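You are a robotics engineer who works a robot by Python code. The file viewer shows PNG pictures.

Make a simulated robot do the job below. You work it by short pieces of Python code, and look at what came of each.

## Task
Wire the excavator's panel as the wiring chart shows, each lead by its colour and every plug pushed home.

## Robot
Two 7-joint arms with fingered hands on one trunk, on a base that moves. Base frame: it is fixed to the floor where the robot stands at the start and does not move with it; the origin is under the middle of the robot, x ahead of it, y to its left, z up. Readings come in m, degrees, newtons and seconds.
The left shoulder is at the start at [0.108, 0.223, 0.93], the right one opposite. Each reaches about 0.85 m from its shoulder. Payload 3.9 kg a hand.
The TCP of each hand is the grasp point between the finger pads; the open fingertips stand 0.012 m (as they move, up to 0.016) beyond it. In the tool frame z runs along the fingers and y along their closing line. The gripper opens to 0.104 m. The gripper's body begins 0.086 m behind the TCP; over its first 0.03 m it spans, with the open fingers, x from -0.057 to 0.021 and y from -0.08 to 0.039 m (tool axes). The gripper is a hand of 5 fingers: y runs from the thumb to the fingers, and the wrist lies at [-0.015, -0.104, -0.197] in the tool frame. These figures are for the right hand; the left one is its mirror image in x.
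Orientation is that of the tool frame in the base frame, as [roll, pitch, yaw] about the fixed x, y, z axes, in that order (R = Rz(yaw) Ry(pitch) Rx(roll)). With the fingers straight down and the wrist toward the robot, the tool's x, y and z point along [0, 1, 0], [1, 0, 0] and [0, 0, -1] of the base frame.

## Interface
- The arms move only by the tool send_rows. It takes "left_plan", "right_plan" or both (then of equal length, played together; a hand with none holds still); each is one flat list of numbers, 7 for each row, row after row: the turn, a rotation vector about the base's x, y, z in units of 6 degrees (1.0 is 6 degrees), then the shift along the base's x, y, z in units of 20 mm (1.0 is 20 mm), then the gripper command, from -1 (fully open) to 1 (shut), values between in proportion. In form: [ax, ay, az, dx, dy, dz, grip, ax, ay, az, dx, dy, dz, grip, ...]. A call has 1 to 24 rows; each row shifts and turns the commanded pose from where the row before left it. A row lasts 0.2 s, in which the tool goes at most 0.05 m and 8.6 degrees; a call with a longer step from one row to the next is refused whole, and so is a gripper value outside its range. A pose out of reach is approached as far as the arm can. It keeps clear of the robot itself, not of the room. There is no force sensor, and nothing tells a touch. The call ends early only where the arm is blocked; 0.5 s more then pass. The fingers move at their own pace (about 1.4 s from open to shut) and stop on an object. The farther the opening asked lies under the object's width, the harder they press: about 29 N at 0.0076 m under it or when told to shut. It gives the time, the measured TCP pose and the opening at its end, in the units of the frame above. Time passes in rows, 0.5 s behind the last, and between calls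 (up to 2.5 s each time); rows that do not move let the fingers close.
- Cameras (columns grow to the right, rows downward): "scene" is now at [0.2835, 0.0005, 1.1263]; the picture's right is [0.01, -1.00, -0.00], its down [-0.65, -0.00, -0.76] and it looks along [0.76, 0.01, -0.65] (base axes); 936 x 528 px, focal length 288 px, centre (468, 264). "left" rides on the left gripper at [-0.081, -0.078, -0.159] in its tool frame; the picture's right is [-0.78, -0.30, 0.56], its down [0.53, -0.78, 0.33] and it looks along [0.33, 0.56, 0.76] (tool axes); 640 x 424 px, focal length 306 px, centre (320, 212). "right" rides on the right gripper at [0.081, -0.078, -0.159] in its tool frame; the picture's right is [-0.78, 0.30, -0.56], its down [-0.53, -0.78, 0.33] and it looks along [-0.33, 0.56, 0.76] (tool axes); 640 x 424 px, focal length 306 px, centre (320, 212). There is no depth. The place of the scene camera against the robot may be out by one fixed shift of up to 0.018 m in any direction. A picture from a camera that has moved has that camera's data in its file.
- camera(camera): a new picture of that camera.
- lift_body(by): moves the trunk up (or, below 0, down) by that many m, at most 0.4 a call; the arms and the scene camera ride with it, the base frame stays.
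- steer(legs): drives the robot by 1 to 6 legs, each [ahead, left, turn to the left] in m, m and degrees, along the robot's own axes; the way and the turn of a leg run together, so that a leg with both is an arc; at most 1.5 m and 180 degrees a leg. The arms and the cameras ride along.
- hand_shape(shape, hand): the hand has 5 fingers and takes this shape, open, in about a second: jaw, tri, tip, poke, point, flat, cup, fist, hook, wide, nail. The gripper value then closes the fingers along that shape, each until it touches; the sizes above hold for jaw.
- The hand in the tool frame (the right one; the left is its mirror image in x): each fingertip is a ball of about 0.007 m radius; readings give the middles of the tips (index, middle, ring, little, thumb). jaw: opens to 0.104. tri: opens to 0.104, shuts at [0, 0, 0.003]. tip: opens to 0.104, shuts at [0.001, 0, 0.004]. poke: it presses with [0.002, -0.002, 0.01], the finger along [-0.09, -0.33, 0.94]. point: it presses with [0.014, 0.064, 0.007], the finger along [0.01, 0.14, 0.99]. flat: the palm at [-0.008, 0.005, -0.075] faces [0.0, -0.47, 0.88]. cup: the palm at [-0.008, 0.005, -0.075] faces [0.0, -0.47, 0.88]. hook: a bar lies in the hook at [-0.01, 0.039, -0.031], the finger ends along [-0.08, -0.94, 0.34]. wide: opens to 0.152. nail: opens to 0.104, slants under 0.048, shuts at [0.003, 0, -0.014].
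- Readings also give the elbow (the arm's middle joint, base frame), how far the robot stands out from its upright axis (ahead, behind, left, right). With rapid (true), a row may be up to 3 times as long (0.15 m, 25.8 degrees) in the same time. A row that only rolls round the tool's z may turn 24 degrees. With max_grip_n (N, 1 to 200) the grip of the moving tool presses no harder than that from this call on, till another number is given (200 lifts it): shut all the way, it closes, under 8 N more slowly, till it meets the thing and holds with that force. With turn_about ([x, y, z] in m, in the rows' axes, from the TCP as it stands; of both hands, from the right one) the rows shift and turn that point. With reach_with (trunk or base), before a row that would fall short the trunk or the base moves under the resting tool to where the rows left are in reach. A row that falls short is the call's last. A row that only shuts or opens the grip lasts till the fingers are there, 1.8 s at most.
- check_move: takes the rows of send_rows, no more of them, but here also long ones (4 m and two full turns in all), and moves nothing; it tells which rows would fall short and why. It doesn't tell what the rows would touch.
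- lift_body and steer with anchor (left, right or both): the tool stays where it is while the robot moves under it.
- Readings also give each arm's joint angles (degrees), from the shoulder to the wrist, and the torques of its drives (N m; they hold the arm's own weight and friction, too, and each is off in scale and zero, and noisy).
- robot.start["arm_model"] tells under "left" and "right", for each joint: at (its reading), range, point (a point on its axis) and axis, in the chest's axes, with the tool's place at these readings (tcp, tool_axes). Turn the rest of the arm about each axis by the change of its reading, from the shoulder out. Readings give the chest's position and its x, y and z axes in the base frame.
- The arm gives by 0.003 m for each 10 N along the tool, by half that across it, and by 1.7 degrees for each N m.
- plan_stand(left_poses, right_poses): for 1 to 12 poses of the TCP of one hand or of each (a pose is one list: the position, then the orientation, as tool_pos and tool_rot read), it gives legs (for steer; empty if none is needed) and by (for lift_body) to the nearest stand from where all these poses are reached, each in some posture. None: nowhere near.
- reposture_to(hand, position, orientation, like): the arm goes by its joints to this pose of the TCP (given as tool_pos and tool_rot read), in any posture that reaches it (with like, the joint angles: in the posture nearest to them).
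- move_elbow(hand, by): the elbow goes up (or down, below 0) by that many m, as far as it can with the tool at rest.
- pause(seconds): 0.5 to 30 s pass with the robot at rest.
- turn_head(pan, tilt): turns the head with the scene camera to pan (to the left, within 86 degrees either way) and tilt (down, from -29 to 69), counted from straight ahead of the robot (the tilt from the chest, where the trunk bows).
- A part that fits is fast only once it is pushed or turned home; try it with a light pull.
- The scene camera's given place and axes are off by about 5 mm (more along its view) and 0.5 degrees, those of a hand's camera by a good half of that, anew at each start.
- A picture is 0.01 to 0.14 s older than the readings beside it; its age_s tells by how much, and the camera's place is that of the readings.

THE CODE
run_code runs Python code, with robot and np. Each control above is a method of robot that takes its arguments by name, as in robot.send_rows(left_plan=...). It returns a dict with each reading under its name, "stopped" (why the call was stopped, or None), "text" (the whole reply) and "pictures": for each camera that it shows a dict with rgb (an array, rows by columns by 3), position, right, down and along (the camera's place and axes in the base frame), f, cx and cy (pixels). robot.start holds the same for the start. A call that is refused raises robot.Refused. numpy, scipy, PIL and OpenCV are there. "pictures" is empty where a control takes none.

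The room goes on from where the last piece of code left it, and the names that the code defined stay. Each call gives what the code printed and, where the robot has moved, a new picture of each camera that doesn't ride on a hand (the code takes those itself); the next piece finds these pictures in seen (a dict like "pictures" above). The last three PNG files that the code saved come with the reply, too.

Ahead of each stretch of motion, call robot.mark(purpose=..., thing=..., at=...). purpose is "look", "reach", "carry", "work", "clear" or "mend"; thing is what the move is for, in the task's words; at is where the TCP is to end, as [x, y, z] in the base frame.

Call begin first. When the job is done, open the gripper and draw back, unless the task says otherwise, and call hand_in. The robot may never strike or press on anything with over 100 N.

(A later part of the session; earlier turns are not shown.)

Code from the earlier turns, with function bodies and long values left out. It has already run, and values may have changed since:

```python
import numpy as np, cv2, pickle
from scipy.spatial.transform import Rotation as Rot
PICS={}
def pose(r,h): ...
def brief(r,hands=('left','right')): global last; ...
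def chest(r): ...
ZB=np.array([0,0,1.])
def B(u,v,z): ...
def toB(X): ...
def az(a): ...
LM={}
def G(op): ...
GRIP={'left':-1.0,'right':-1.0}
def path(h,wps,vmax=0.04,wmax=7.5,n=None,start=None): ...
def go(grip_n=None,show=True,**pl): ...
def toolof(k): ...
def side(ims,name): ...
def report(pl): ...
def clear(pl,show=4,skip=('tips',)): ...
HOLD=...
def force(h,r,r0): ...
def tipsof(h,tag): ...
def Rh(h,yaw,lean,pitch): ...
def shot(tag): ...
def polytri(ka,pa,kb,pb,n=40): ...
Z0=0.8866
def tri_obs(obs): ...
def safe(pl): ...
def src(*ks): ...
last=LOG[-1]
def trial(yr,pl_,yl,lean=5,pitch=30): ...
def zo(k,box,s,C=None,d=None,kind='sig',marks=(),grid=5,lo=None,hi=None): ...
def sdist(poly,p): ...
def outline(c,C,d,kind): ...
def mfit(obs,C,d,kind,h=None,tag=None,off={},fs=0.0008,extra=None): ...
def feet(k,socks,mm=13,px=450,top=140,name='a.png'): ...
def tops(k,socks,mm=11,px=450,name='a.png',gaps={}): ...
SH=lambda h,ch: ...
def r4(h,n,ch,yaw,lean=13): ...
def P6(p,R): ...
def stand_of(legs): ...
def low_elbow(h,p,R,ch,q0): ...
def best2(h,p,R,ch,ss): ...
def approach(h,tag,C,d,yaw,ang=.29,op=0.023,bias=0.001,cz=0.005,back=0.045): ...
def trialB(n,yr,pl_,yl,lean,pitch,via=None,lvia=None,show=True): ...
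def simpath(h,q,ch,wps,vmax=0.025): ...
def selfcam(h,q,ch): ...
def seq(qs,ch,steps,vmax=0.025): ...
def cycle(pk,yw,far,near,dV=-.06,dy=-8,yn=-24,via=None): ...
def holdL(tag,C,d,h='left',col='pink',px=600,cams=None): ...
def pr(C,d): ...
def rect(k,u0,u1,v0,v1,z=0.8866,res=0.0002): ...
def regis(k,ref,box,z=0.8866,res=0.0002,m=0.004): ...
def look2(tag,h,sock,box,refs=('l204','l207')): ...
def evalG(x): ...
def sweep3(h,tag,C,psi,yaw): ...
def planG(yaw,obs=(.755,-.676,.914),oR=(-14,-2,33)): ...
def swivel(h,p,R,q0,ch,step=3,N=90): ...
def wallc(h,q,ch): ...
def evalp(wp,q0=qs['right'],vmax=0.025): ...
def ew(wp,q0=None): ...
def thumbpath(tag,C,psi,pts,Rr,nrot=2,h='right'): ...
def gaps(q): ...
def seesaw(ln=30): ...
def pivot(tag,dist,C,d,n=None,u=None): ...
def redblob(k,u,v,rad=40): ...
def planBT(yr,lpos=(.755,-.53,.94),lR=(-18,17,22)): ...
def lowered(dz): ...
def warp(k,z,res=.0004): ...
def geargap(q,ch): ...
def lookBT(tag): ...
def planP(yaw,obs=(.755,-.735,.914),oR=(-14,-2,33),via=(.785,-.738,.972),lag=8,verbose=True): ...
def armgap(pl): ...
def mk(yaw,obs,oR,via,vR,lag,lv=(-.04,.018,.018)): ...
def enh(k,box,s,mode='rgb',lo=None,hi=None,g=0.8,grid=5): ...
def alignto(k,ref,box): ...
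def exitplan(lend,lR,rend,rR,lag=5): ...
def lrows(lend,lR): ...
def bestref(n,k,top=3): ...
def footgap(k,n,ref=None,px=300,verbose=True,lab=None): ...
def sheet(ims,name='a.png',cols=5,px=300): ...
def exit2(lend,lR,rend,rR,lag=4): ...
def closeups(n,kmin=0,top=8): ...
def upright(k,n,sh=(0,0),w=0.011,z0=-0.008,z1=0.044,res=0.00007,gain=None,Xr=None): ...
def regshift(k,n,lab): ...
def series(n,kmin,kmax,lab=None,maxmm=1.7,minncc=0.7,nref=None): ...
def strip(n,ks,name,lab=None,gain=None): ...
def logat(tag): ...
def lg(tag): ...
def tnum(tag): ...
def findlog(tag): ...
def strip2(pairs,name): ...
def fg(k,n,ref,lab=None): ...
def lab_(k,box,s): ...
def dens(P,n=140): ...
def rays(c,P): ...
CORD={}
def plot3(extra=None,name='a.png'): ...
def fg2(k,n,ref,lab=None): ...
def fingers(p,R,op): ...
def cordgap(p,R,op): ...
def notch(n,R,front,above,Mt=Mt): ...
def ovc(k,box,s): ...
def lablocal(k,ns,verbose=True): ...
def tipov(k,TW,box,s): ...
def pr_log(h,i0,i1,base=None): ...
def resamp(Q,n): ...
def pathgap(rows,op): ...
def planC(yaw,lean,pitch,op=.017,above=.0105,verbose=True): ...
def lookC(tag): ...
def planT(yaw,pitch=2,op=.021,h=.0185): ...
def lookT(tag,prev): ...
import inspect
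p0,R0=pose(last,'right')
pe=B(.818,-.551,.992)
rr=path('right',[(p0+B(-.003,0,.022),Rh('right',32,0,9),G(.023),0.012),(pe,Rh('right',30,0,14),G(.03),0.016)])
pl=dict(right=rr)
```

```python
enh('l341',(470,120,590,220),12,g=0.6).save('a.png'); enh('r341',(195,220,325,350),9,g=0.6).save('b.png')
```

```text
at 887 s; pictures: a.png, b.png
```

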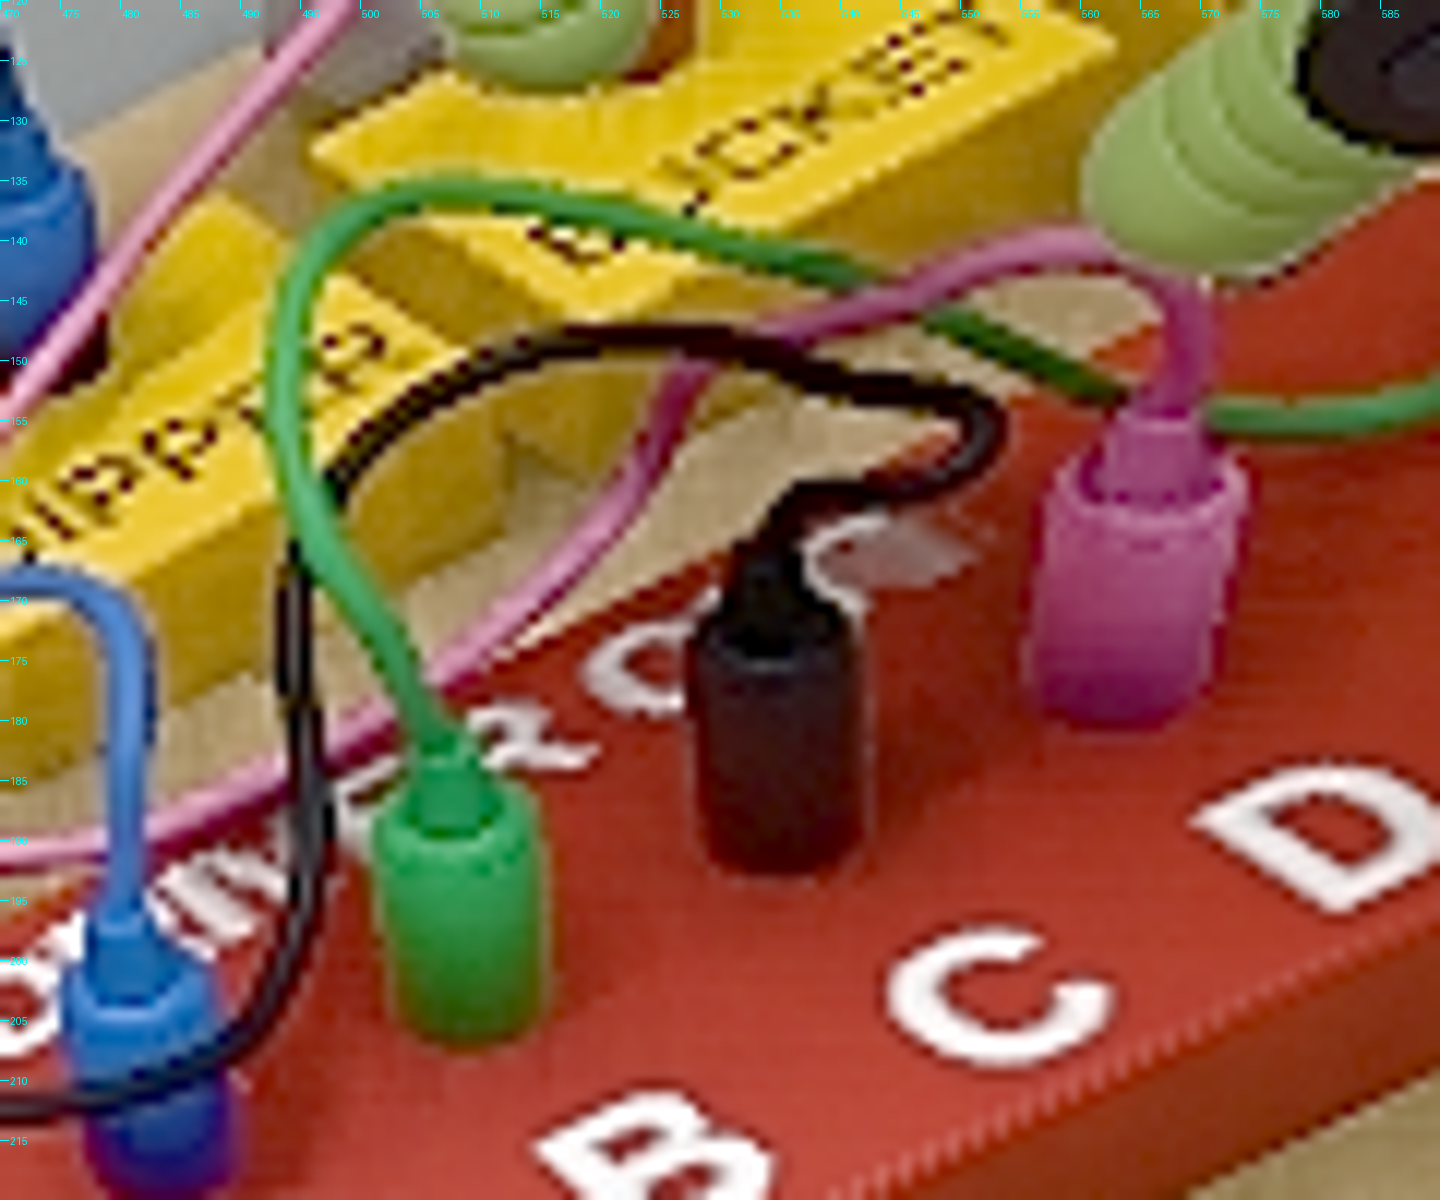

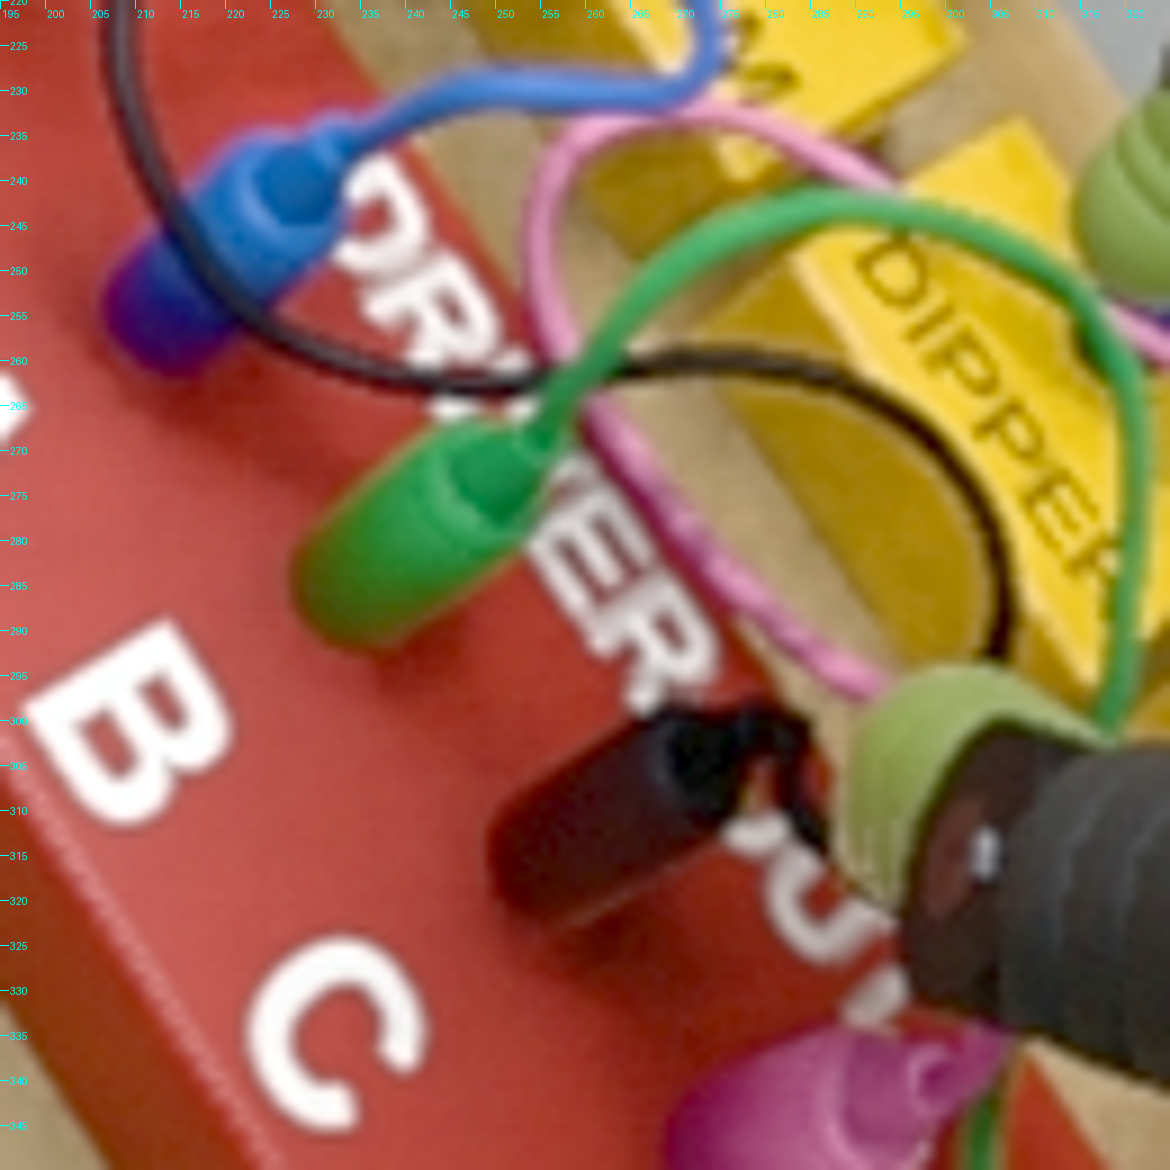

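```python
fl=lambda P:[(470+x/12,120+y/12) for x,y in P]; fr=lambda P:[(195+x/9,220+y/9) for x,y in P]; f0=lambda P:[(225+x/5,170+y/5) for x,y in P]
bl=fl([(770,545),(790,505),(820,492),(900,487),(960,470),(988,430),(960,398),(880,385),(800,360),(700,338),(600,335),(500,360),(400,410),(335,490),(300,570),(293,680),(310,790),(305,920),(265,1020),(170,1080),(50,1108)])
br=fr([(720,735),(760,720),(795,740),(800,790),(830,850),(880,900),(950,850),(990,720),(1000,620),(990,530),(950,455),(880,400),(800,372),(700,363),(600,372),(500,385),(400,378),(300,345),(215,285),(160,200),(125,100),(118,0)])
br0=f0([(470,545),(495,550),(500,580),(520,615),(550,628),(580,600),(605,550),(625,510),(632,450),(615,400),(590,365),(540,320),(490,302),(350,305),(250,298),(180,272),(120,220)])
print('black r341'); polytri('l341',bl,'r341',br)
print('black r340'); polytri('l341',bl[:12],'r340',br0)
gl=fl([(435,735),(380,630),(315,530),(285,420),(290,300),(340,220),(440,190),(560,200),(700,235),(840,275),(960,325),(1100,390)])
gr=fr([(530,440),(580,380),(630,305),(720,238),(830,205),(950,228),(1060,280),(1125,370),(1135,480),(1128,620),(1110,730),(1040,950),(985,1100),(980,1170)])
print('green'); polytri('l341',gl,'r341',gr)
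pkl=fl([(0,868),(150,840),(300,765),(450,680),(570,570),(645,480),(680,390)])
pkr=fr([(570,150),(540,230),(560,350),(620,450),(700,560),(790,640),(880,695),(1000,740)])
print('pink'); polytri('l341',pkl,'r341',pkr)
```

```text
black r341
(534.1666666666666, 165.41666666666666) [[0.7924, -0.5225, 0.0914], [0.8323, -0.5555, 0.0418], [0.8438, -0.5651, 0.0274], [0.8647, -0.5823, 0.0015]]
(535.8333333333334, 162.08333333333334) [[0.7925, -0.5241, 0.0943], [0.8334, -0.5583, 0.044], [0.8351, -0.5597, 0.042], [0.8604, -0.5808, 0.0109]]
(538.3333333333334, 161.0) [[0.7898, -0.5241, 0.0973], [0.8282, -0.5567, 0.0501], [0.8318, -0.5598, 0.0456], [0.8552, -0.5796, 0.0168]]
(545.0, 160.58333333333334) [[0.7582, -0.5025, 0.133], [0.7812, -0.5227, 0.1043], [0.8155, -0.553, 0.0614], [0.8332, -0.5686, 0.0392]]
(550.0, 159.16666666666666) [[0.7556, -0.5039, 0.1351], [0.7758, -0.5222, 0.1097], [0.8087, -0.5522, 0.0682]]
(552.3333333333334, 155.83333333333334) [[0.7753, -0.5237, 0.1126], [0.8059, -0.5518, 0.0745], [0.8214, -0.566, 0.0552]]
(550.0, 153.16666666666666) [[0.7798, -0.5256, 0.1114], [0.8131, -0.5557, 0.0707], [0.833, -0.5738, 0.0464]]
(543.3333333333334, 152.08333333333334) [[0.788, -0.5269, 0.1067], [0.8442, -0.5759, 0.0397]]
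(536.6666666666666, 150.0) [[0.7978, -0.5291, 0.1017], [0.8489, -0.572, 0.0427]]
(528.3333333333334, 148.16666666666666) [[0.8119, -0.5328, 0.0932], [0.8546, -0.5669, 0.0454]]
(520.0, 147.91666666666666) [[0.8289, -0.5376, 0.0804], [0.8601, -0.5613, 0.0464]]
(511.6666666666667, 150.0) [[0.8479, -0.5426, 0.063], [0.8692, -0.5579, 0.0402]]
(503.3333333333333, 154.16666666666666) [[0.8642, -0.5441, 0.0461], [0.8867, -0.5594, 0.022]]
(497.9166666666667, 160.83333333333334) [[0.8634, -0.5365, 0.0415], [0.9178, -0.572, -0.0181]]
(495.0, 167.5) [[0.8612, -0.5309, 0.0363]]
(494.4166666666667, 176.66666666666666) [[0.8539, -0.5244, 0.0311]]
(495.8333333333333, 185.83333333333331) [[0.8443, -0.5189, 0.027]]
(495.4166666666667, 196.66666666666669) [[0.7989, -0.4887, 0.0694], [0.8322, -0.5094, 0.0256]]
(492.0833333333333, 205.0) [[0.8213, -0.4979, 0.0298]]
(484.1666666666667, 210.0) [[0.8327, -0.4948, 0.0128]]
(474.1666666666667, 212.33333333333331) [[0.8289, -0.4809, 0.023], [0.8657, -0.4995, -0.0267]]
black r340
(534.1666666666666, 165.41666666666666) [[0.7946, -0.5243, 0.0887], [0.8357, -0.5583, 0.0376]]
(535.8333333333334, 162.08333333333334) [[0.7945, -0.5258, 0.0918], [0.8346, -0.5593, 0.0426], [0.8391, -0.563, 0.037], [0.8538, -0.5754, 0.0189]]
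(538.3333333333334, 161.0) [[0.7918, -0.5258, 0.0948], [0.8298, -0.5581, 0.048], [0.8352, -0.5626, 0.0415], [0.8477, -0.5732, 0.0261]]
(545.0, 160.58333333333334) [[0.7835, -0.5248, 0.1014]]
(550.0, 159.16666666666666) [[0.7784, -0.5246, 0.1064]]
(552.3333333333334, 155.83333333333334) [[0.7777, -0.5259, 0.1095], [0.8065, -0.5524, 0.0736]]
(550.0, 153.16666666666666) [[0.7819, -0.5275, 0.1088], [0.8122, -0.555, 0.0717], [0.8284, -0.5696, 0.052]]
(543.3333333333334, 152.08333333333334) [[0.7905, -0.5291, 0.1037], [0.8392, -0.5715, 0.0458]]
(536.6666666666666, 150.0) [[0.8002, -0.5312, 0.0989], [0.8461, -0.5697, 0.0458]]
(528.3333333333334, 148.16666666666666) [[0.8147, -0.535, 0.09], [0.8555, -0.5676, 0.0444]]
(520.0, 147.91666666666666) [[0.8343, -0.5417, 0.0745], [0.8641, -0.5643, 0.042]]
(511.6666666666667, 150.0) [[0.8525, -0.5459, 0.0581], [0.8793, -0.5652, 0.0293]]
green
(506.25, 181.25) [[0.834, -0.5245, 0.0384]]
(501.6666666666667, 172.5) [[0.8361, -0.5216, 0.0524]]
(496.25, 164.16666666666666) [[0.8423, -0.5206, 0.0612]]
(493.75, 155.0) [[0.8496, -0.5235, 0.0679]]
(494.1666666666667, 145.0) [[0.8619, -0.533, 0.0685], [0.9148, -0.5669, 0.0159]]
(498.3333333333333, 138.33333333333334) [[0.8654, -0.5406, 0.0709], [0.8854, -0.5539, 0.0515]]
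(506.6666666666667, 135.83333333333334) [[0.8478, -0.538, 0.0854], [0.8732, -0.5558, 0.0604]]
(516.6666666666666, 136.66666666666666) [[0.8237, -0.5307, 0.1018], [0.8694, -0.5647, 0.0553]]
(528.3333333333334, 139.58333333333334) [[0.8034, -0.526, 0.1123], [0.8653, -0.5755, 0.0462]]
(540.0, 142.91666666666666) [[0.79, -0.5255, 0.1164], [0.8568, -0.5825, 0.0414]]
(550.0, 147.08333333333334) [[0.7818, -0.5271, 0.1156], [0.8506, -0.5893, 0.0343]]
(561.6666666666666, 152.5) [[0.8429, -0.5969, 0.0257]]
pink
(470.0, 192.33333333333331) [[0.8829, -0.5076, -0.0075]]
(482.5, 190.0) [[0.8978, -0.533, -0.0337]]
(495.0, 183.75) [[0.8853, -0.5439, -0.0192]]
(507.5, 176.66666666666666) [[0.8577, -0.5427, 0.0151]]
(517.5, 167.5) [[0.8122, -0.5218, 0.0759], [0.8542, -0.553, 0.0256]]
(523.75, 160.0) [[0.7986, -0.5177, 0.0972], [0.8572, -0.5632, 0.0285]]
(526.6666666666666, 152.5) [[0.7925, -0.5157, 0.1111], [0.865, -0.573, 0.0286]]
at 887 s; pictures: none, as the robot has not moved
```

```python
mkc=lambda P:np.array([B(x[0],x[1],x[2]+Z0) for x in dens(P,120)])
CORD['black']=mkc([(.835,-.558,.039),(.835,-.5605,.042),(.834,-.568,.040),(.834,-.574,.043),(.842,-.574,.043),(.848,-.571,.044),(.855,-.567,.045),(.861,-.562,.045),(.864,-.554,.046),(.864,-.544,.046),(.863,-.5365,.0415),(.861,-.531,.036),(.854,-.524,.031),(.844,-.519,.027),(.832,-.509,.026),(.824,-.498,.026),(.829,-.481,.023)])
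CORD['green']=mkc([(.834,-.5245,.0384),(.8361,-.5216,.0524),(.8423,-.5206,.0612),(.8496,-.5235,.0679),(.860,-.532,.070),(.866,-.541,.070),(.872,-.555,.062),(.8694,-.5647,.0553),(.8653,-.5755,.0462),(.858,-.584,.039),(.852,-.591,.031),(.848,-.60,.02),(.85,-.62,.005)])
CORD['pink']=mkc([(.833,-.590,.037),(.835,-.590,.05),(.843,-.586,.052),(.853,-.580,.043),(.865,-.573,.0286),(.868,-.566,.016),(.875,-.556,.0),(.8853,-.5439,-.012),(.8829,-.5076,-.0075)])
lablocal('r341',['ID','OA','OB','IC'],False); t,Rt=toolof('r341'); p0,R0=pose(last,'right'); print('camera pose - reading',(toB(t-p0)*1000).round(1),np.degrees(Rot.from_matrix(Rt@R0.T).as_rotvec()).round(2))
for tg in ['340','336','335','334','333']:
    if 'r'+tg in PICS:
        t_,R_=toolof('r'+tg); st=PICS['r'+tg]['state']; 
        if 'right_tool_pos' in st: print(tg,(toB(t_-np.array(st['right_tool_pos']))*1000).round(1))
def tipgap(p,R,op):
    y=op/2+.007; X=np.array([p+R@np.array(x) for x in((.008,y,.004),(-.009,y,.004),(0,-y,.003))]); return {c_:((np.linalg.norm(X[:,None]-Q[None],axis=2).min(1)-.0086)*1000).round().astype(int).tolist() for c_,Q in CORD.items()}
for yaw in (28,33,38):
    R=Rh('right',yaw,0,3); p=LM['OC']+ZB*.0205-R@np.array([0,0,.003])
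    print(yaw)
    for d_ in [(-.008,.003,.06),(-.006,.003,.048),(-.004,.003,.036),(-.003,.003,.024),(-.001,.001,.012),(0,0,0)]:
        print('  ',d_,tipgap(p+B(*d_),R,.021),cordgap(p+B(*d_),R,.021))
plot3(fingers(p,R,.021))
```

```text
r341 4 pn [-0.1 -0.7 -0.5] [-0.04  0.01 -0.02] res 0.21
camera pose - reading [-0.7  0.6 -0.1] [-0.03  0.15 -0.06]
28
   (-0.008, 0.003, 0.06) {'black': [35, 30, 36], 'green': [15, 18, 47], 'pink': [46, 33, 38], 'blue': [36, 46, 66]} {'black': 30, 'green': 14, 'pink': 33, 'blue': 36}
   (-0.006, 0.003, 0.048) {'black': [25, 19, 26], 'green': [10, 14, 41], 'pink': [40, 26, 31], 'blue': [30, 41, 61]} {'black': 18, 'green': 8, 'pink': 26, 'blue': 29}
   (-0.004, 0.003, 0.036) {'black': [16, 9, 16], 'green': [10, 14, 37], 'pink': [36, 20, 26], 'blue': [26, 39, 59]} {'black': 9, 'green': 1, 'pink': 20, 'blue': 24}
   (-0.003, 0.003, 0.024) {'black': [12, 4, 11], 'green': [9, 15, 34], 'pink': [33, 16, 24], 'blue': [27, 40, 59]} {'black': 3, 'green': -4, 'pink': 16, 'blue': 20}
   (-0.001, 0.001, 0.012) {'black': [11, 8, 10], 'green': [12, 18, 35], 'pink': [29, 12, 21], 'blue': [33, 45, 63]} {'black': -4, 'green': -8, 'pink': 12, 'blue': 18}
   (0, 0, 0) {'black': [14, 18, 17], 'green': [19, 24, 34], 'pink': [24, 9, 25], 'blue': [41, 51, 67]} {'black': -8, 'green': -12, 'pink': 8, 'blue': 17}
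33
   (-0.008, 0.003, 0.06) {'black': [36, 30, 36], 'green': [15, 17, 47], 'pink': [47, 35, 37], 'blue': [36, 45, 66]} {'black': 30, 'green': 14, 'pink': 34, 'blue': 35}
   (-0.006, 0.003, 0.048) {'black': [26, 19, 25], 'green': [10, 13, 42], 'pink': [41, 27, 29], 'blue': [29, 40, 62]} {'black': 19, 'green': 8, 'pink': 27, 'blue': 29}
   (-0.004, 0.003, 0.036) {'black': [18, 9, 15], 'green': [9, 14, 38], 'pink': [37, 22, 24], 'blue': [26, 37, 60]} {'black': 9, 'green': 1, 'pink': 22, 'blue': 24}
   (-0.003, 0.003, 0.024) {'black': [13, 5, 10], 'green': [8, 16, 35], 'pink': [34, 18, 22], 'blue': [27, 38, 60]} {'black': 3, 'green': -4, 'pink': 18, 'blue': 18}
   (-0.001, 0.001, 0.012) {'black': [11, 8, 9], 'green': [11, 19, 33], 'pink': [30, 14, 20], 'blue': [33, 43, 64]} {'black': -4, 'green': -8, 'pink': 13, 'blue': 17}
   (0, 0, 0) {'black': [13, 18, 17], 'green': [18, 25, 33], 'pink': [26, 10, 23], 'blue': [40, 50, 68]} {'black': -7, 'green': -11, 'pink': 9, 'blue': 15}
38
   (-0.008, 0.003, 0.06) {'black': [36, 31, 35], 'green': [15, 17, 48], 'pink': [48, 36, 36], 'blue': [36, 44, 67]} {'black': 30, 'green': 15, 'pink': 35, 'blue': 35}
   (-0.006, 0.003, 0.048) {'black': [26, 19, 24], 'green': [10, 13, 43], 'pink': [42, 29, 28], 'blue': [29, 38, 63]} {'black': 19, 'green': 8, 'pink': 27, 'blue': 29}
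   (-0.004, 0.003, 0.036) {'black': [18, 9, 15], 'green': [8, 15, 39], 'pink': [38, 24, 23], 'blue': [26, 36, 61]} {'black': 9, 'green': 2, 'pink': 22, 'blue': 23}
   (-0.003, 0.003, 0.024) {'black': [13, 5, 9], 'green': [7, 17, 36], 'pink': [36, 20, 21], 'blue': [26, 36, 61]} {'black': 3, 'green': -4, 'pink': 19, 'blue': 17}
   (-0.001, 0.001, 0.012) {'black': [11, 9, 9], 'green': [9, 21, 32], 'pink': [32, 15, 18], 'blue': [32, 42, 64]} {'black': -3, 'green': -9, 'pink': 15, 'blue': 15}
   (0, 0, 0) {'black': [13, 18, 16], 'green': [17, 27, 32], 'pink': [27, 11, 22], 'blue': [39, 48, 69]} {'black': -7, 'green': -10, 'pink': 10, 'blue': 13}
at 887 s; pictures: a.png
```

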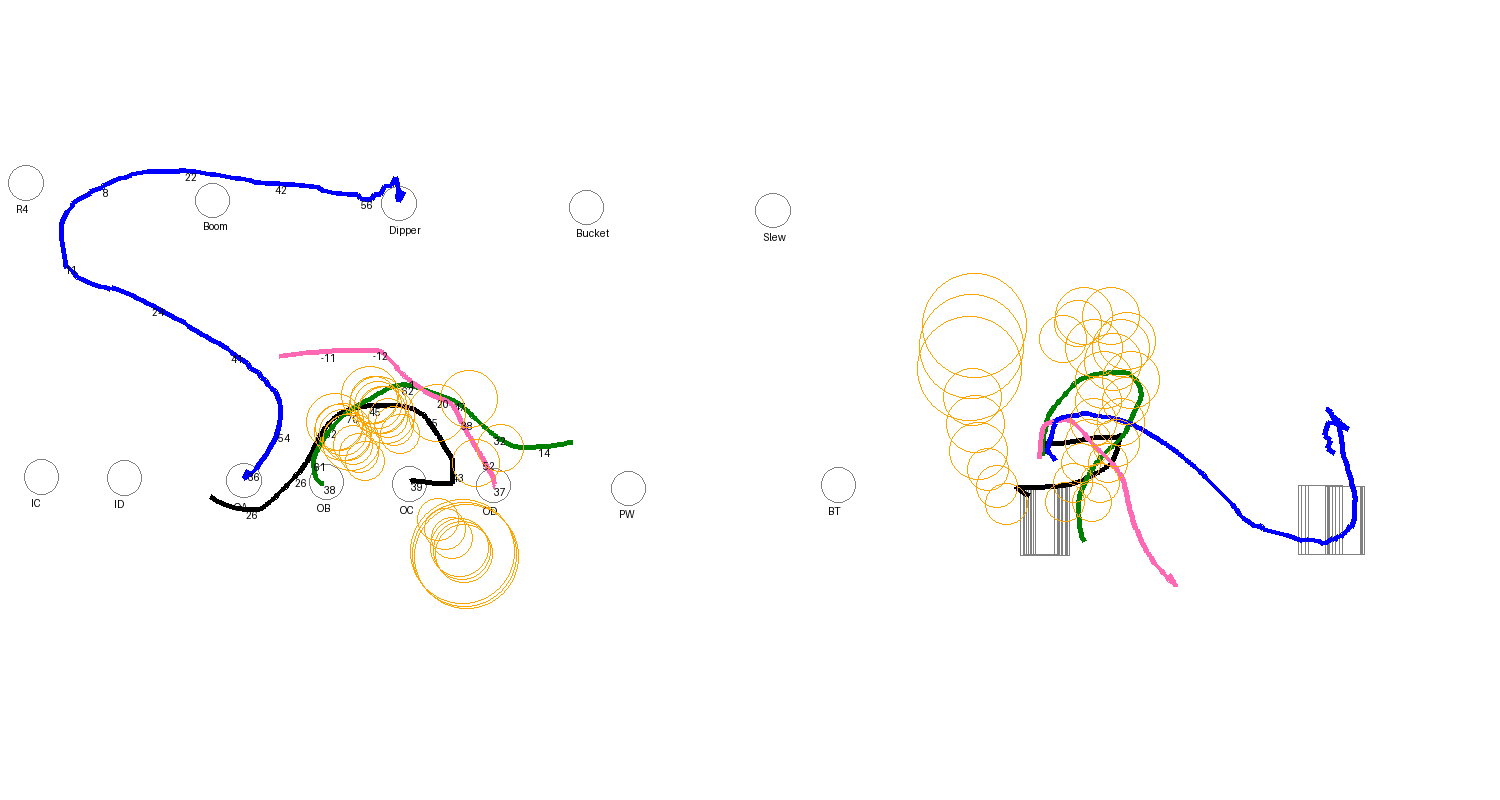

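```python
R=Rh('right',33,0,3); pg=LM['OC']+ZB*.0205-R@np.array([-0.0003,0,.003])
off=t-p0
robot.mark(purpose='mend',thing='black plug in DRIVER OUT C',at=pg.tolist())
r=robot.hand_shape(shape='tri',hand='right'); brief(r,('right',)); GRIP['right']=-1.0; print(r['right_fingertips'])
ch=chest(last); p1,R1=pose(last,'right')
rr=path('right',[(pg-off+B(-.009,.004,.066),Rh('right',32,0,9),G(.021),0.0035),(pg-off+B(-.006,.004,.044),Rh('right',33,0,5),G(.021),0.012),(pg-off+B(-.003,.003,.024),R,G(.021),0.012),(pg-off+B(-.0005,.0005,.008),R,G(.021),0.01),(pg-off,R,G(.021),0.007)])
pl=dict(right=rr); report(pl); print(rr[:,3:].round(2)); ok=safe(pl)
shot('342'); side([enh('r342',(100,60,420,424),2,g=0.6),enh('l342',(380,20,640,240),3,g=0.6)],'a.png')
```

```text
t 887.9 stopped None base [0.3949, -0.1463, 2.2] chest [0.3774, -0.1471, 1.182]
  right [0.9477, -0.2827, 0.9918] [165.8, 0.4, 137.5] open 0.0958 q [56.7, 45.4, -44.5, 101.2, 71.3, -60.5, -3.9] elbow [0.6357, -0.5861, 1.0558]
[[0.0086, 0.0573, 0.0031], [-0.0092, 0.0543, 0.0041], [-0.0245, -0.0068, -0.0555], [-0.036, -0.0085, -0.0618], [-0.0001, -0.06, 0.0023]]
right 13 q [ 58.  39. -51.  88.  71. -64. -12.] elbow end [ 0.46 -0.72  1.04] minV -0.746 minZ 1.042 wrist [ 0.74 -0.63  1.1 ] err 0.0 margin 43.0
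[[ 0.02  0.   -0.01 -0.83]
 [ 0.05  0.   -0.07 -0.52]
 [ 0.05  0.01 -0.13 -0.21]
 [ 0.06  0.01 -0.19  0.1 ]
 [ 0.06  0.01 -0.23  0.41]
 [ 0.06  0.02 -0.3   0.6 ]
 [ 0.07  0.03 -0.59  0.6 ]
 [ 0.08  0.01 -0.59  0.6 ]
 [ 0.09 -0.   -0.56  0.6 ]
 [ 0.09 -0.02 -0.5   0.6 ]
 [ 0.09 -0.06 -0.44  0.6 ]
 [ 0.04 -0.02 -0.35  0.6 ]
 [ 0.01 -0.   -0.13  0.6 ]]
safe
at 889 s; pictures: scene, a.png
```

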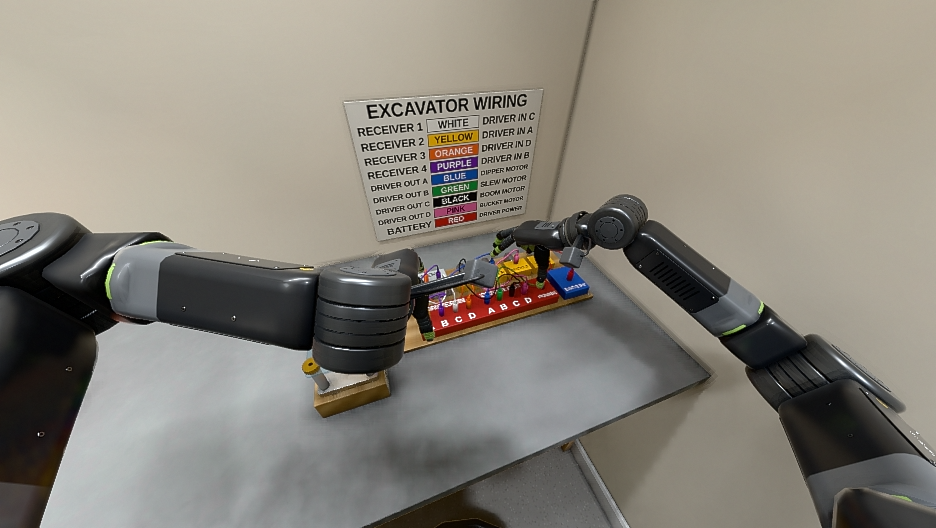

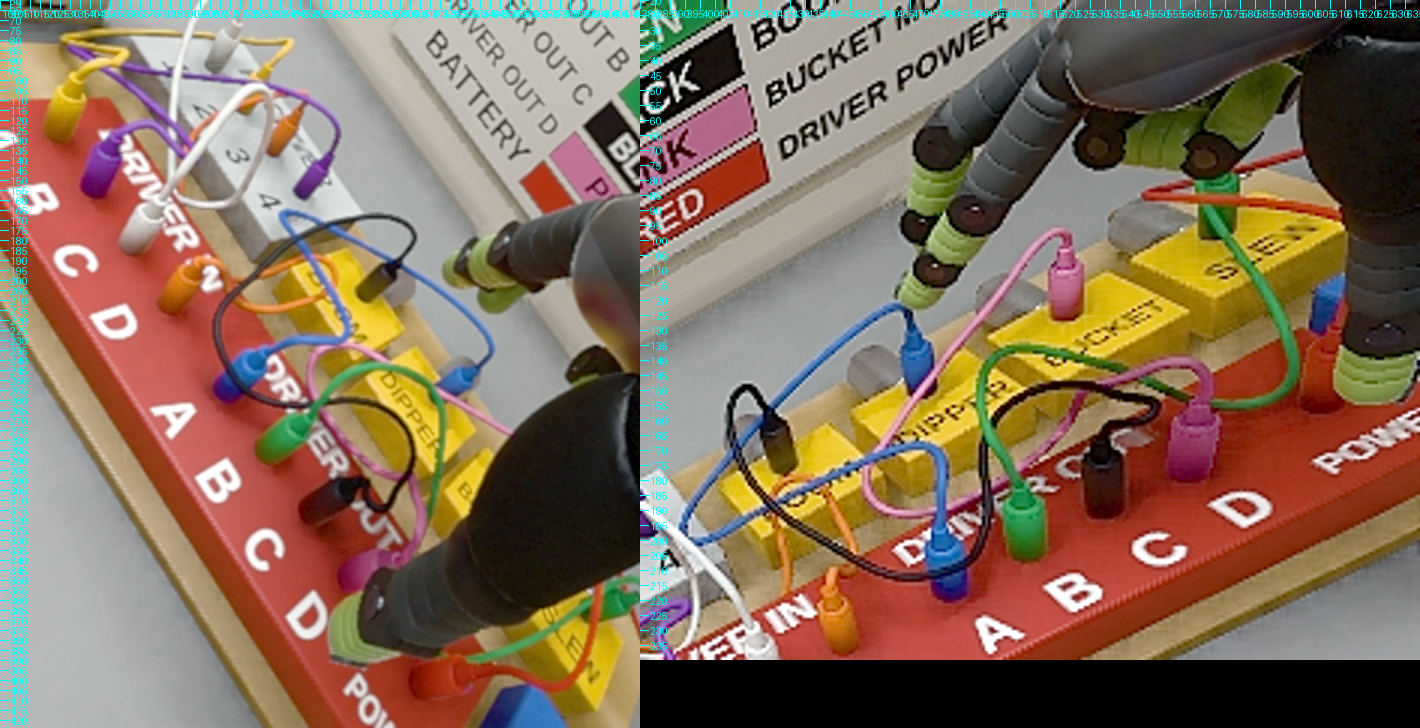

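```python
if ok:
    go(grip_n=11,**pl); lookC('343')
    t,Rt=toolof('r343'); T=tipsof('right','343')[[0,1,4]]; print(T.tolist()); TW=t+T@Rt.T
    print('socket axis in tool at tip height',(Rt.T@(LM['OC']+ZB*(TW[:,2].mean()-LM['OC'][2])-t)*1000).round(1),'tip height',(TW[:,2]-LM['OC'][2]).round(4))
    side([tipov('r343',TW,(250,200,370,320),7),tipov('l343',TW,(485,130,585,230),8)],'a.png')
    side([upright(k,'OC',gain=140,z0=-.012,w=.011) for k in['l342','l343','r342','r343']],'b.png')
```

```text
t 894.3 stopped None base [0.3949, -0.1463, 2.2] chest [0.3775, -0.147, 1.182]
  right [0.9614, -0.2829, 0.9116] [176.9, -0.2, 140.4] open 0.0212 q [57.3, 38.8, -50.6, 88.5, 70.5, -64.3, -12.0] elbow [0.6596, -0.5534, 1.0397]
r343 4 pn [-0.8 -0.5 -1.2] [-0.05  0.05 -0.03] res 0.05
l343 5 pn [ 1.3 -0.6 -0.4] [-0.02 -0.1   0.01] res 0.23
OC r343 ref r199 ncc 0.98 shift [-0.125 -0.5  ] gap mm 2.8 mm/px 1.3
OC l343 ref l79 ncc 0.99 shift [-0.125 -0.25 ] gap mm 2.5 mm/px 2.1
tips - shoulder centre [[8.8, 18.6, -4.4], [17.8, 2.5, -4.7], [-15.9, -9.1, -5.0]]
[[0.0094, 0.0182, 0.0038], [-0.009, 0.0169, 0.0039], [-0.0004, -0.0176, 0.0024]]
socket axis in tool at tip height [-1.4  0.7  3.1] tip height [0.0221 0.0218 0.0215]
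at 895 s; pictures: scene, a.png, b.png
```

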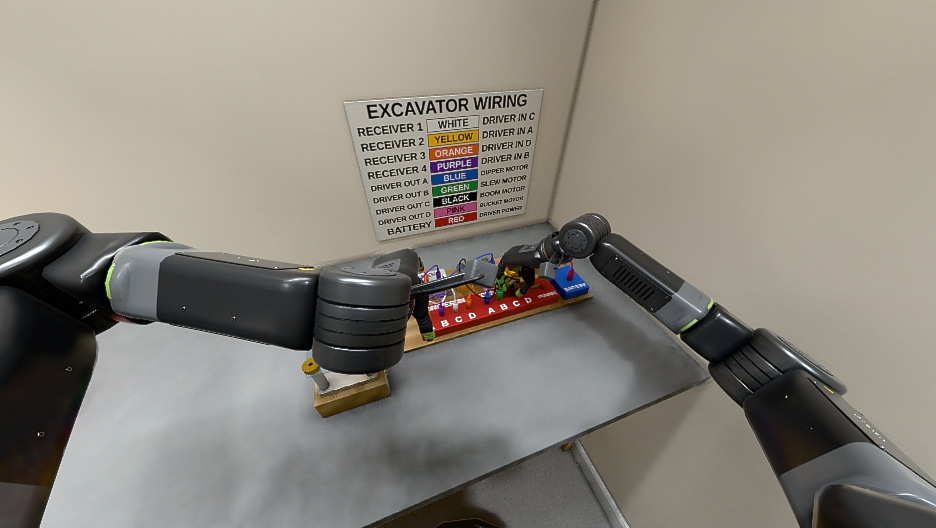

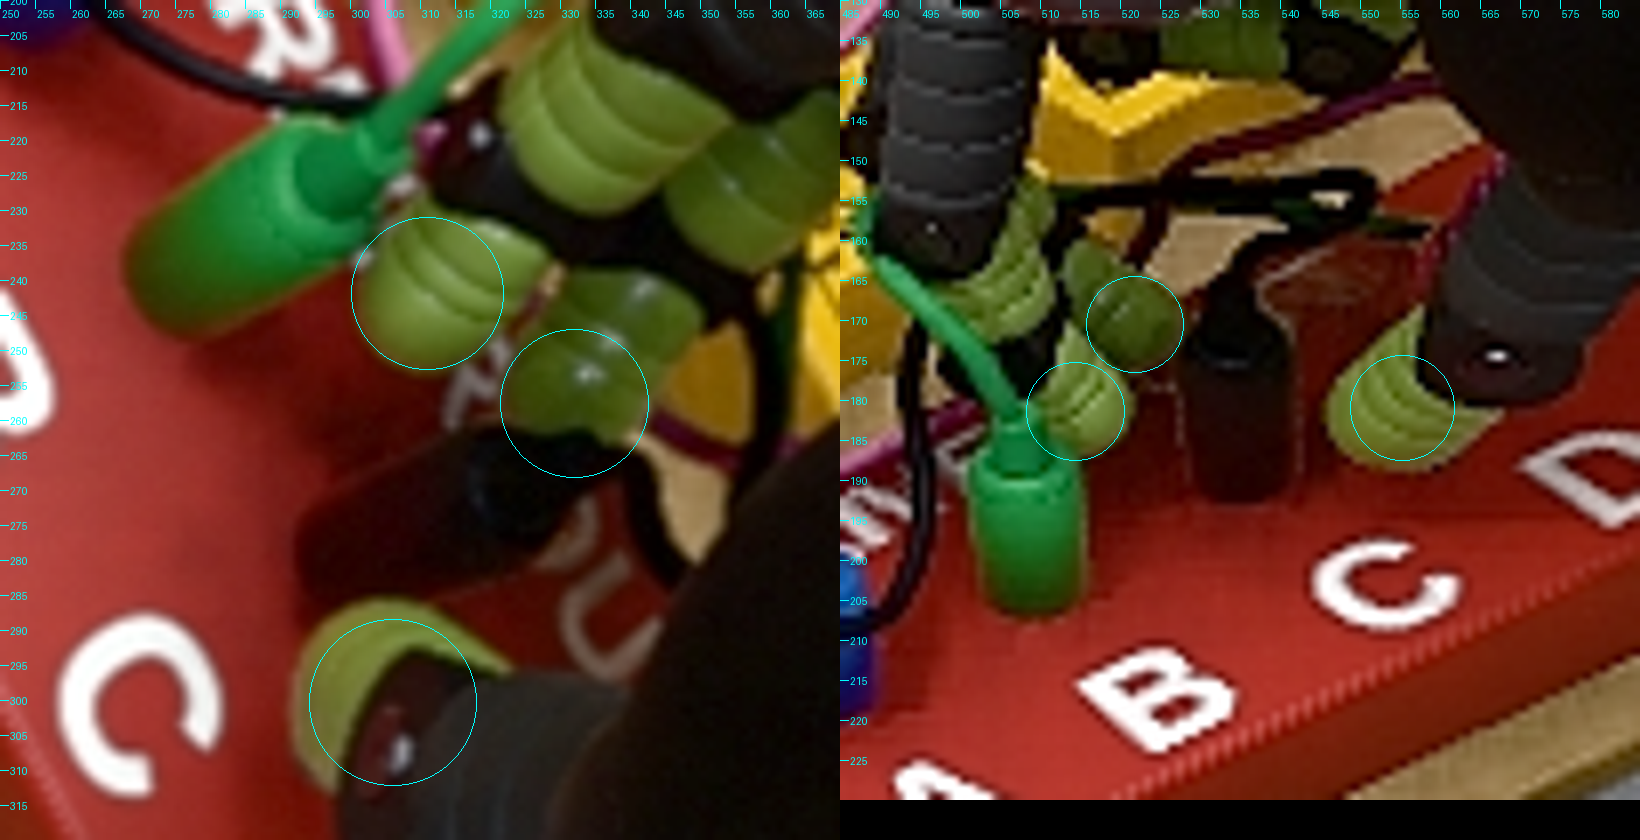

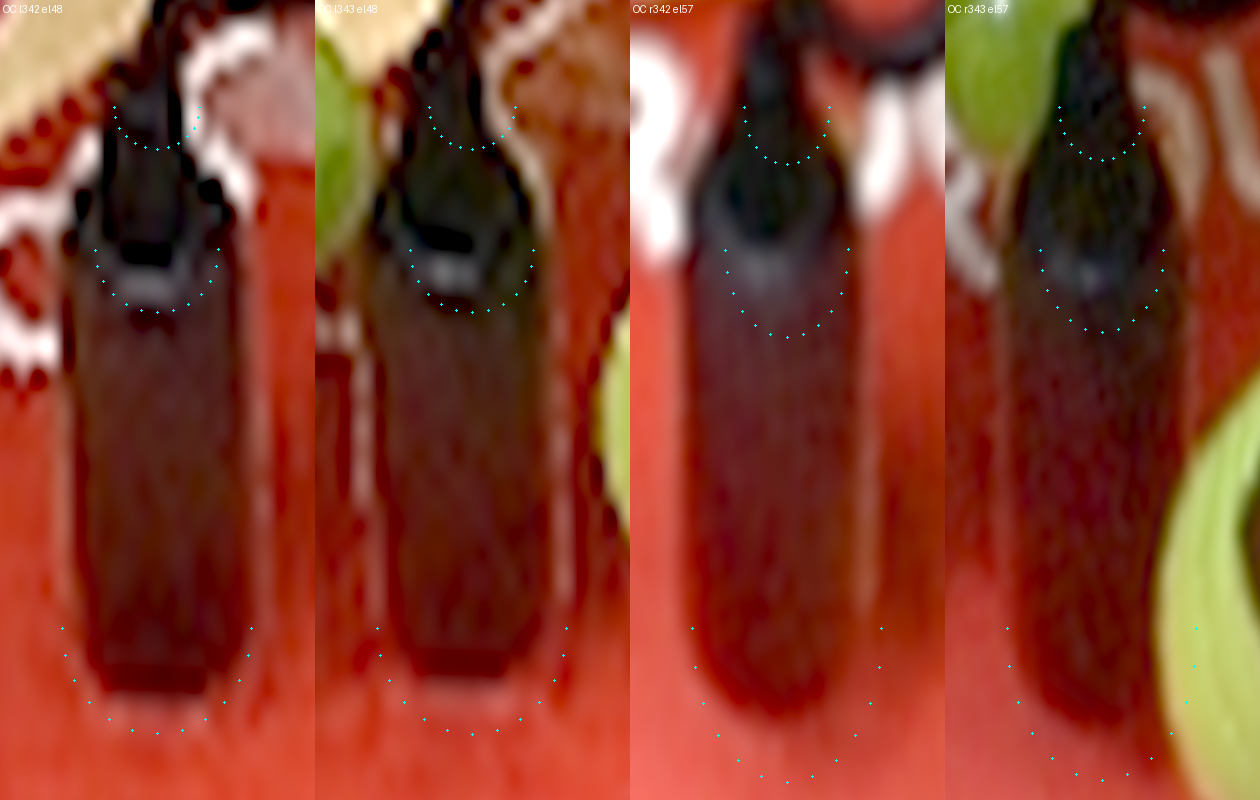

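```python
rfree=last
dv=Rt@np.array([-.0012,-.0007,0]); dv[2]=-.0022
robot.mark(purpose='mend',thing='black plug in DRIVER OUT C',at=(pose(last,'right')[0]+dv).tolist())
rows=np.zeros((4,7)); rows[:2,3:6]=dv/.02/2; rows[:,6]=[G(.021),G(.021),1,1]
r=go(grip_n=6,right=rows); print(r['right_fingertips'],force('right',r,rfree))
lookC('344')
t,Rt=toolof('r344'); T=tipsof('right','344')[[0,1,4]]; TW=t+T@Rt.T
print('socket axis in tool at tip height',(Rt.T@(LM['OC']+ZB*(TW[:,2].mean()-LM['OC'][2])-t)*1000).round(1),'tip height',(TW[:,2]-LM['OC'][2]).round(4))
side([tipov('r344',TW,(250,200,370,320),7),tipov('l344',TW,(485,130,585,230),8)],'a.png')
side([upright(k,'OC',gain=140,z0=-.012,w=.011) for k in['l343','l344','r343','r344']],'b.png')
```

```text
t 897.5 stopped None base [0.3949, -0.1463, 2.2] chest [0.3786, -0.1482, 1.1796]
  right [0.9623, -0.2832, 0.9097] [176.9, -0.2, 140.4] open 0.0026 q [58.1, 39.4, -51.9, 88.2, 71.4, -63.4, -12.2] elbow [0.6593, -0.5546, 1.0448]
[[0.0087, 0.0074, 0.0046], [-0.0092, 0.0094, 0.0053], [-0.0244, -0.0067, -0.0621], [-0.0354, -0.008, -0.0664], [-0.0004, -0.0123, 0.0036]] (array([-0.6,  1. ,  1.6]), array([-0.64,  0.48, -0.26, -0.78, -0.22, -0.29, -0.04]))
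r344 4 pn [-0.6  0.1 -0.3] [-0.    0.04 -0.03] res 0.1
l344 5 pn [ 1.3 -0.6 -0.3] [-0.02 -0.1   0.  ] res 0.22
OC r344 ref r199 ncc 0.98 shift [ 0.125 -0.375] gap mm 1.3 mm/px 1.2
OC l344 ref l79 ncc 0.99 shift [ 0.   -0.25] gap mm 2.2 mm/px 2.1
tips - shoulder centre [[0.6, 10.3, -7.6], [12.1, -3.6, -8.2], [-11.0, -8.1, -7.6]]
socket axis in tool at tip height [0.4 1.3 4.5] tip height [0.0189 0.0183 0.0189]
at 898 s; pictures: scene, a.png, b.png
```

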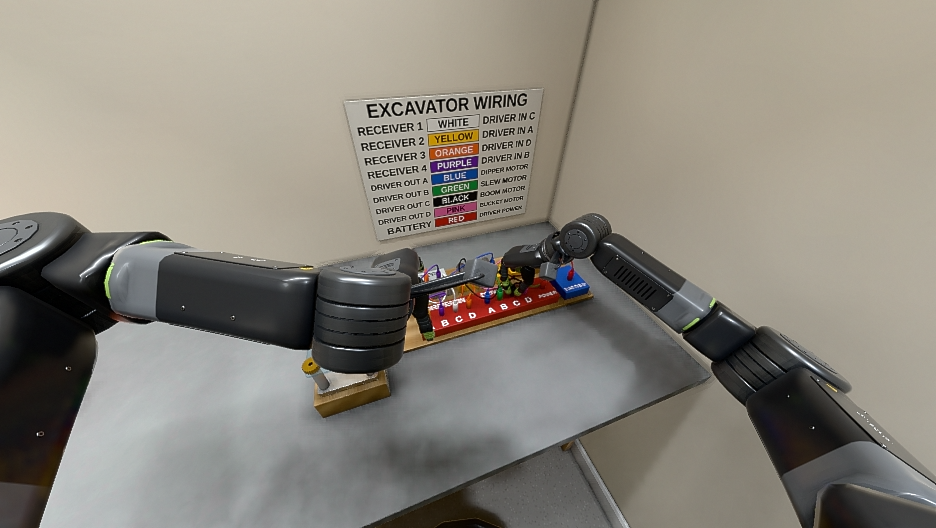

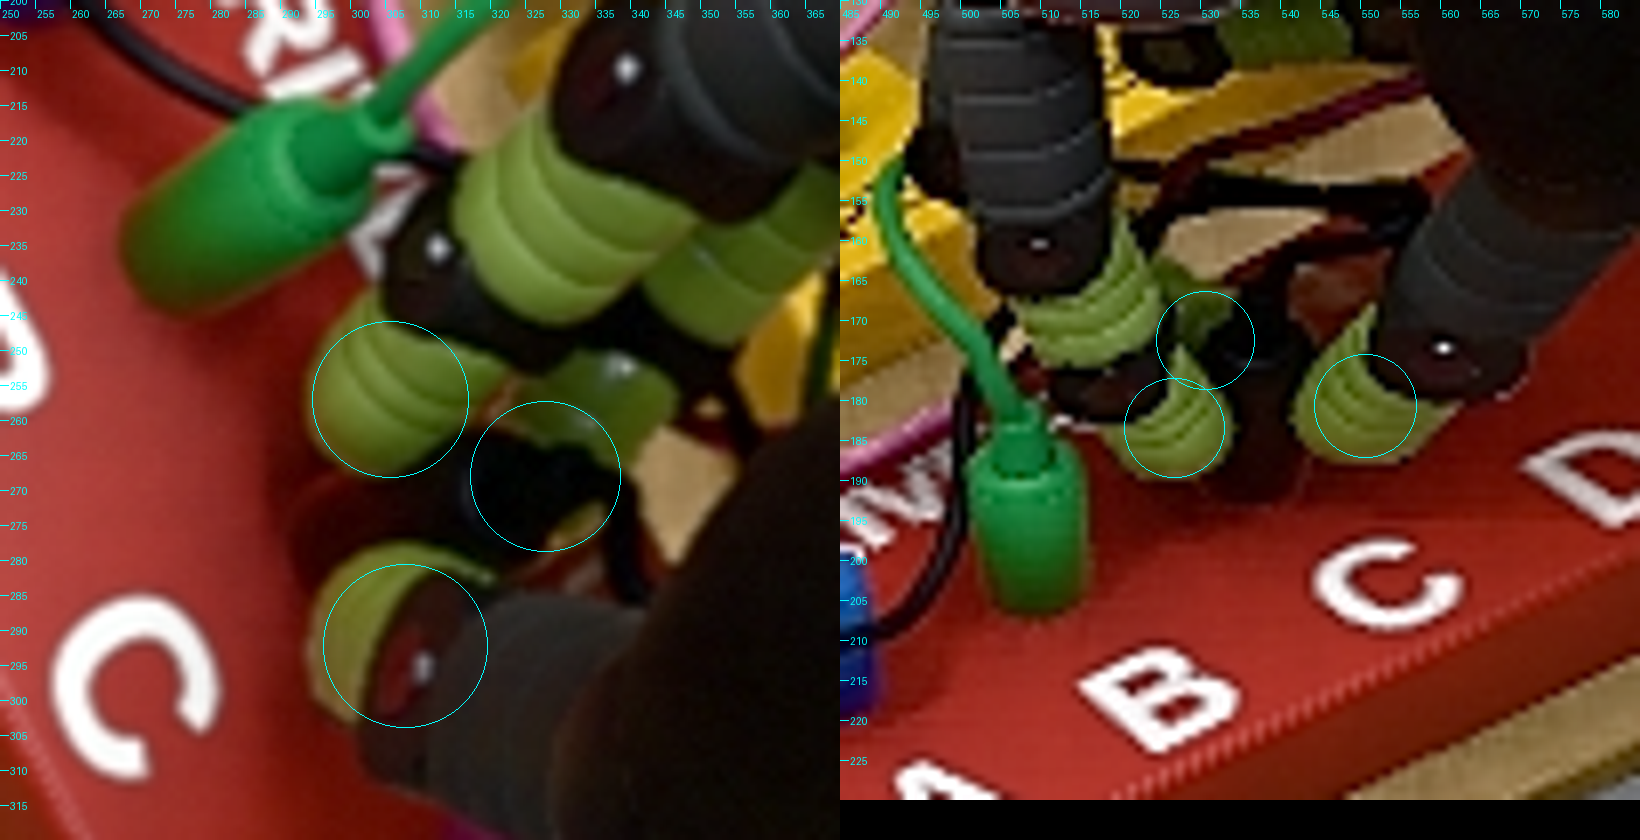

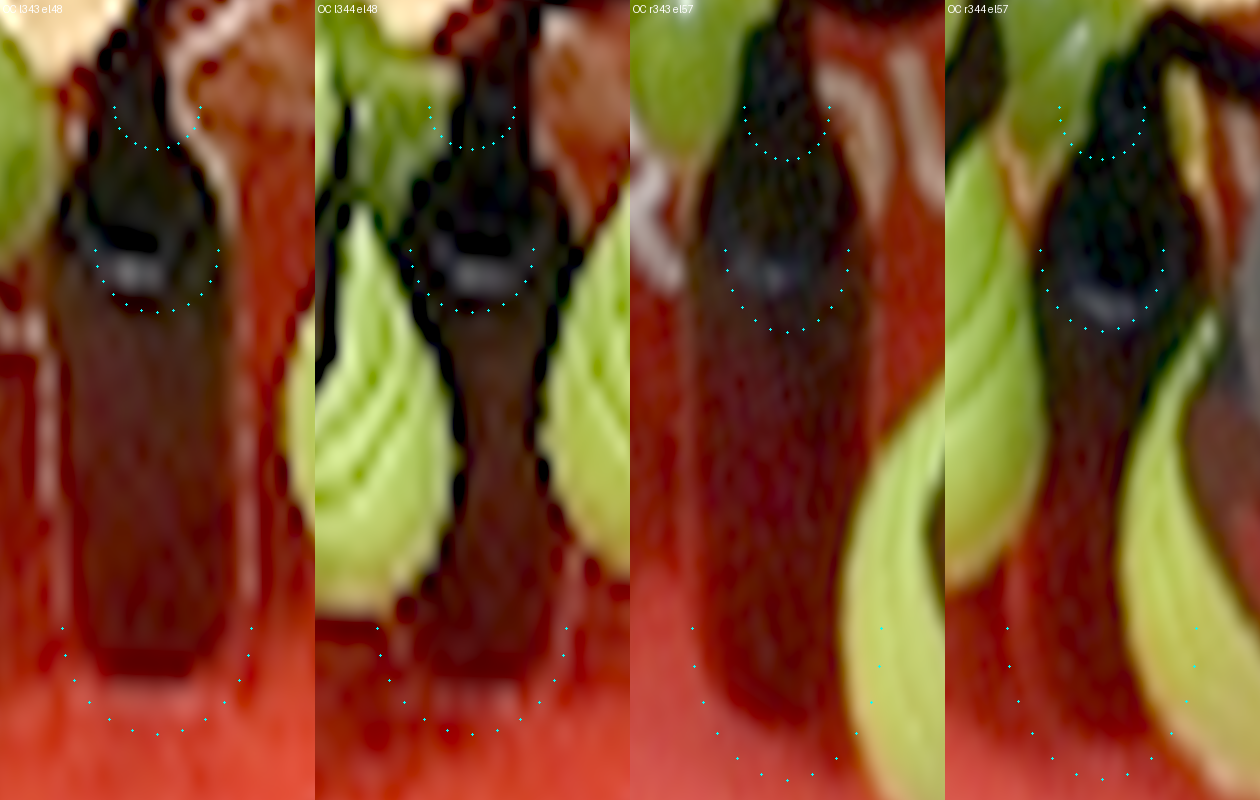

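```python
rg=last
dv=az(60)*.0009+ZB*.013
robot.mark(purpose='mend',thing='black plug in DRIVER OUT C',at=(pose(last,'right')[0]+dv).tolist())
rows=np.zeros((4,7)); rows[:,3:6]=np.outer([.15,.3,.35,.2],ZB*.013/.02); rows[0,3:6]+=az(60)*.0009/.02; rows[:,6]=1
r=go(grip_n=11,right=rows); print(np.array(r['right_fingertips'])[[0,1,4]].tolist(),force('right',r,rg))
shot('345'); lablocal('r345',['ID','OA','OB','IC'],False); lablocal('l345',['IA','IC','ID','OA','OB'],False)
t,Rt=toolof('r345'); T=tipsof('right','345')[[0,1,4]]; TW=t+T@Rt.T
print('socket axis in tool at tip height',(Rt.T@(LM['OC']+ZB*(TW[:,2].mean()-LM['OC'][2])-t)*1000).round(1),'tip height',(TW[:,2]-LM['OC'][2]).round(4))
side([enh('r345',(260,230,350,320),9,g=.5),enh('l345',(500,140,570,210),11,g=.5)],'a.png')
side([upright(k,'OC',gain=140,z0=-.012,z1=.056,w=.011) for k in['l344','l345','r344','r345']],'b.png')
```

```text
t 900.4 stopped None base [0.3949, -0.1463, 2.2] chest [0.3787, -0.1485, 1.1796]
  right [0.9629, -0.2835, 0.9216] [176.9, -0.1, 140.4] open 0.0004 q [59.1, 39.4, -51.5, 88.7, 71.7, -64.6, -11.5] elbow [0.6599, -0.5563, 1.0496]
[[0.0081, 0.0019, 0.0028], [-0.0092, 0.0094, 0.0053], [0.0008, -0.0099, 0.0037]] (array([ 1.8, -0.9, -0.4]), array([-0.55, -0.21, -0.1 ,  0.78,  0.19,  0.08,  0.06]))
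r345 4 pn [-1.2 -0.2  0.5] [0.01 0.05 0.  ] res 0.15
l345 5 pn [ 1.3 -0.6 -0.4] [-0.02 -0.1   0.01] res 0.23
socket axis in tool at tip height [-0.1  0.6  3.9] tip height [0.0313 0.0292 0.0297]
at 901 s; pictures: scene, a.png, b.png
```

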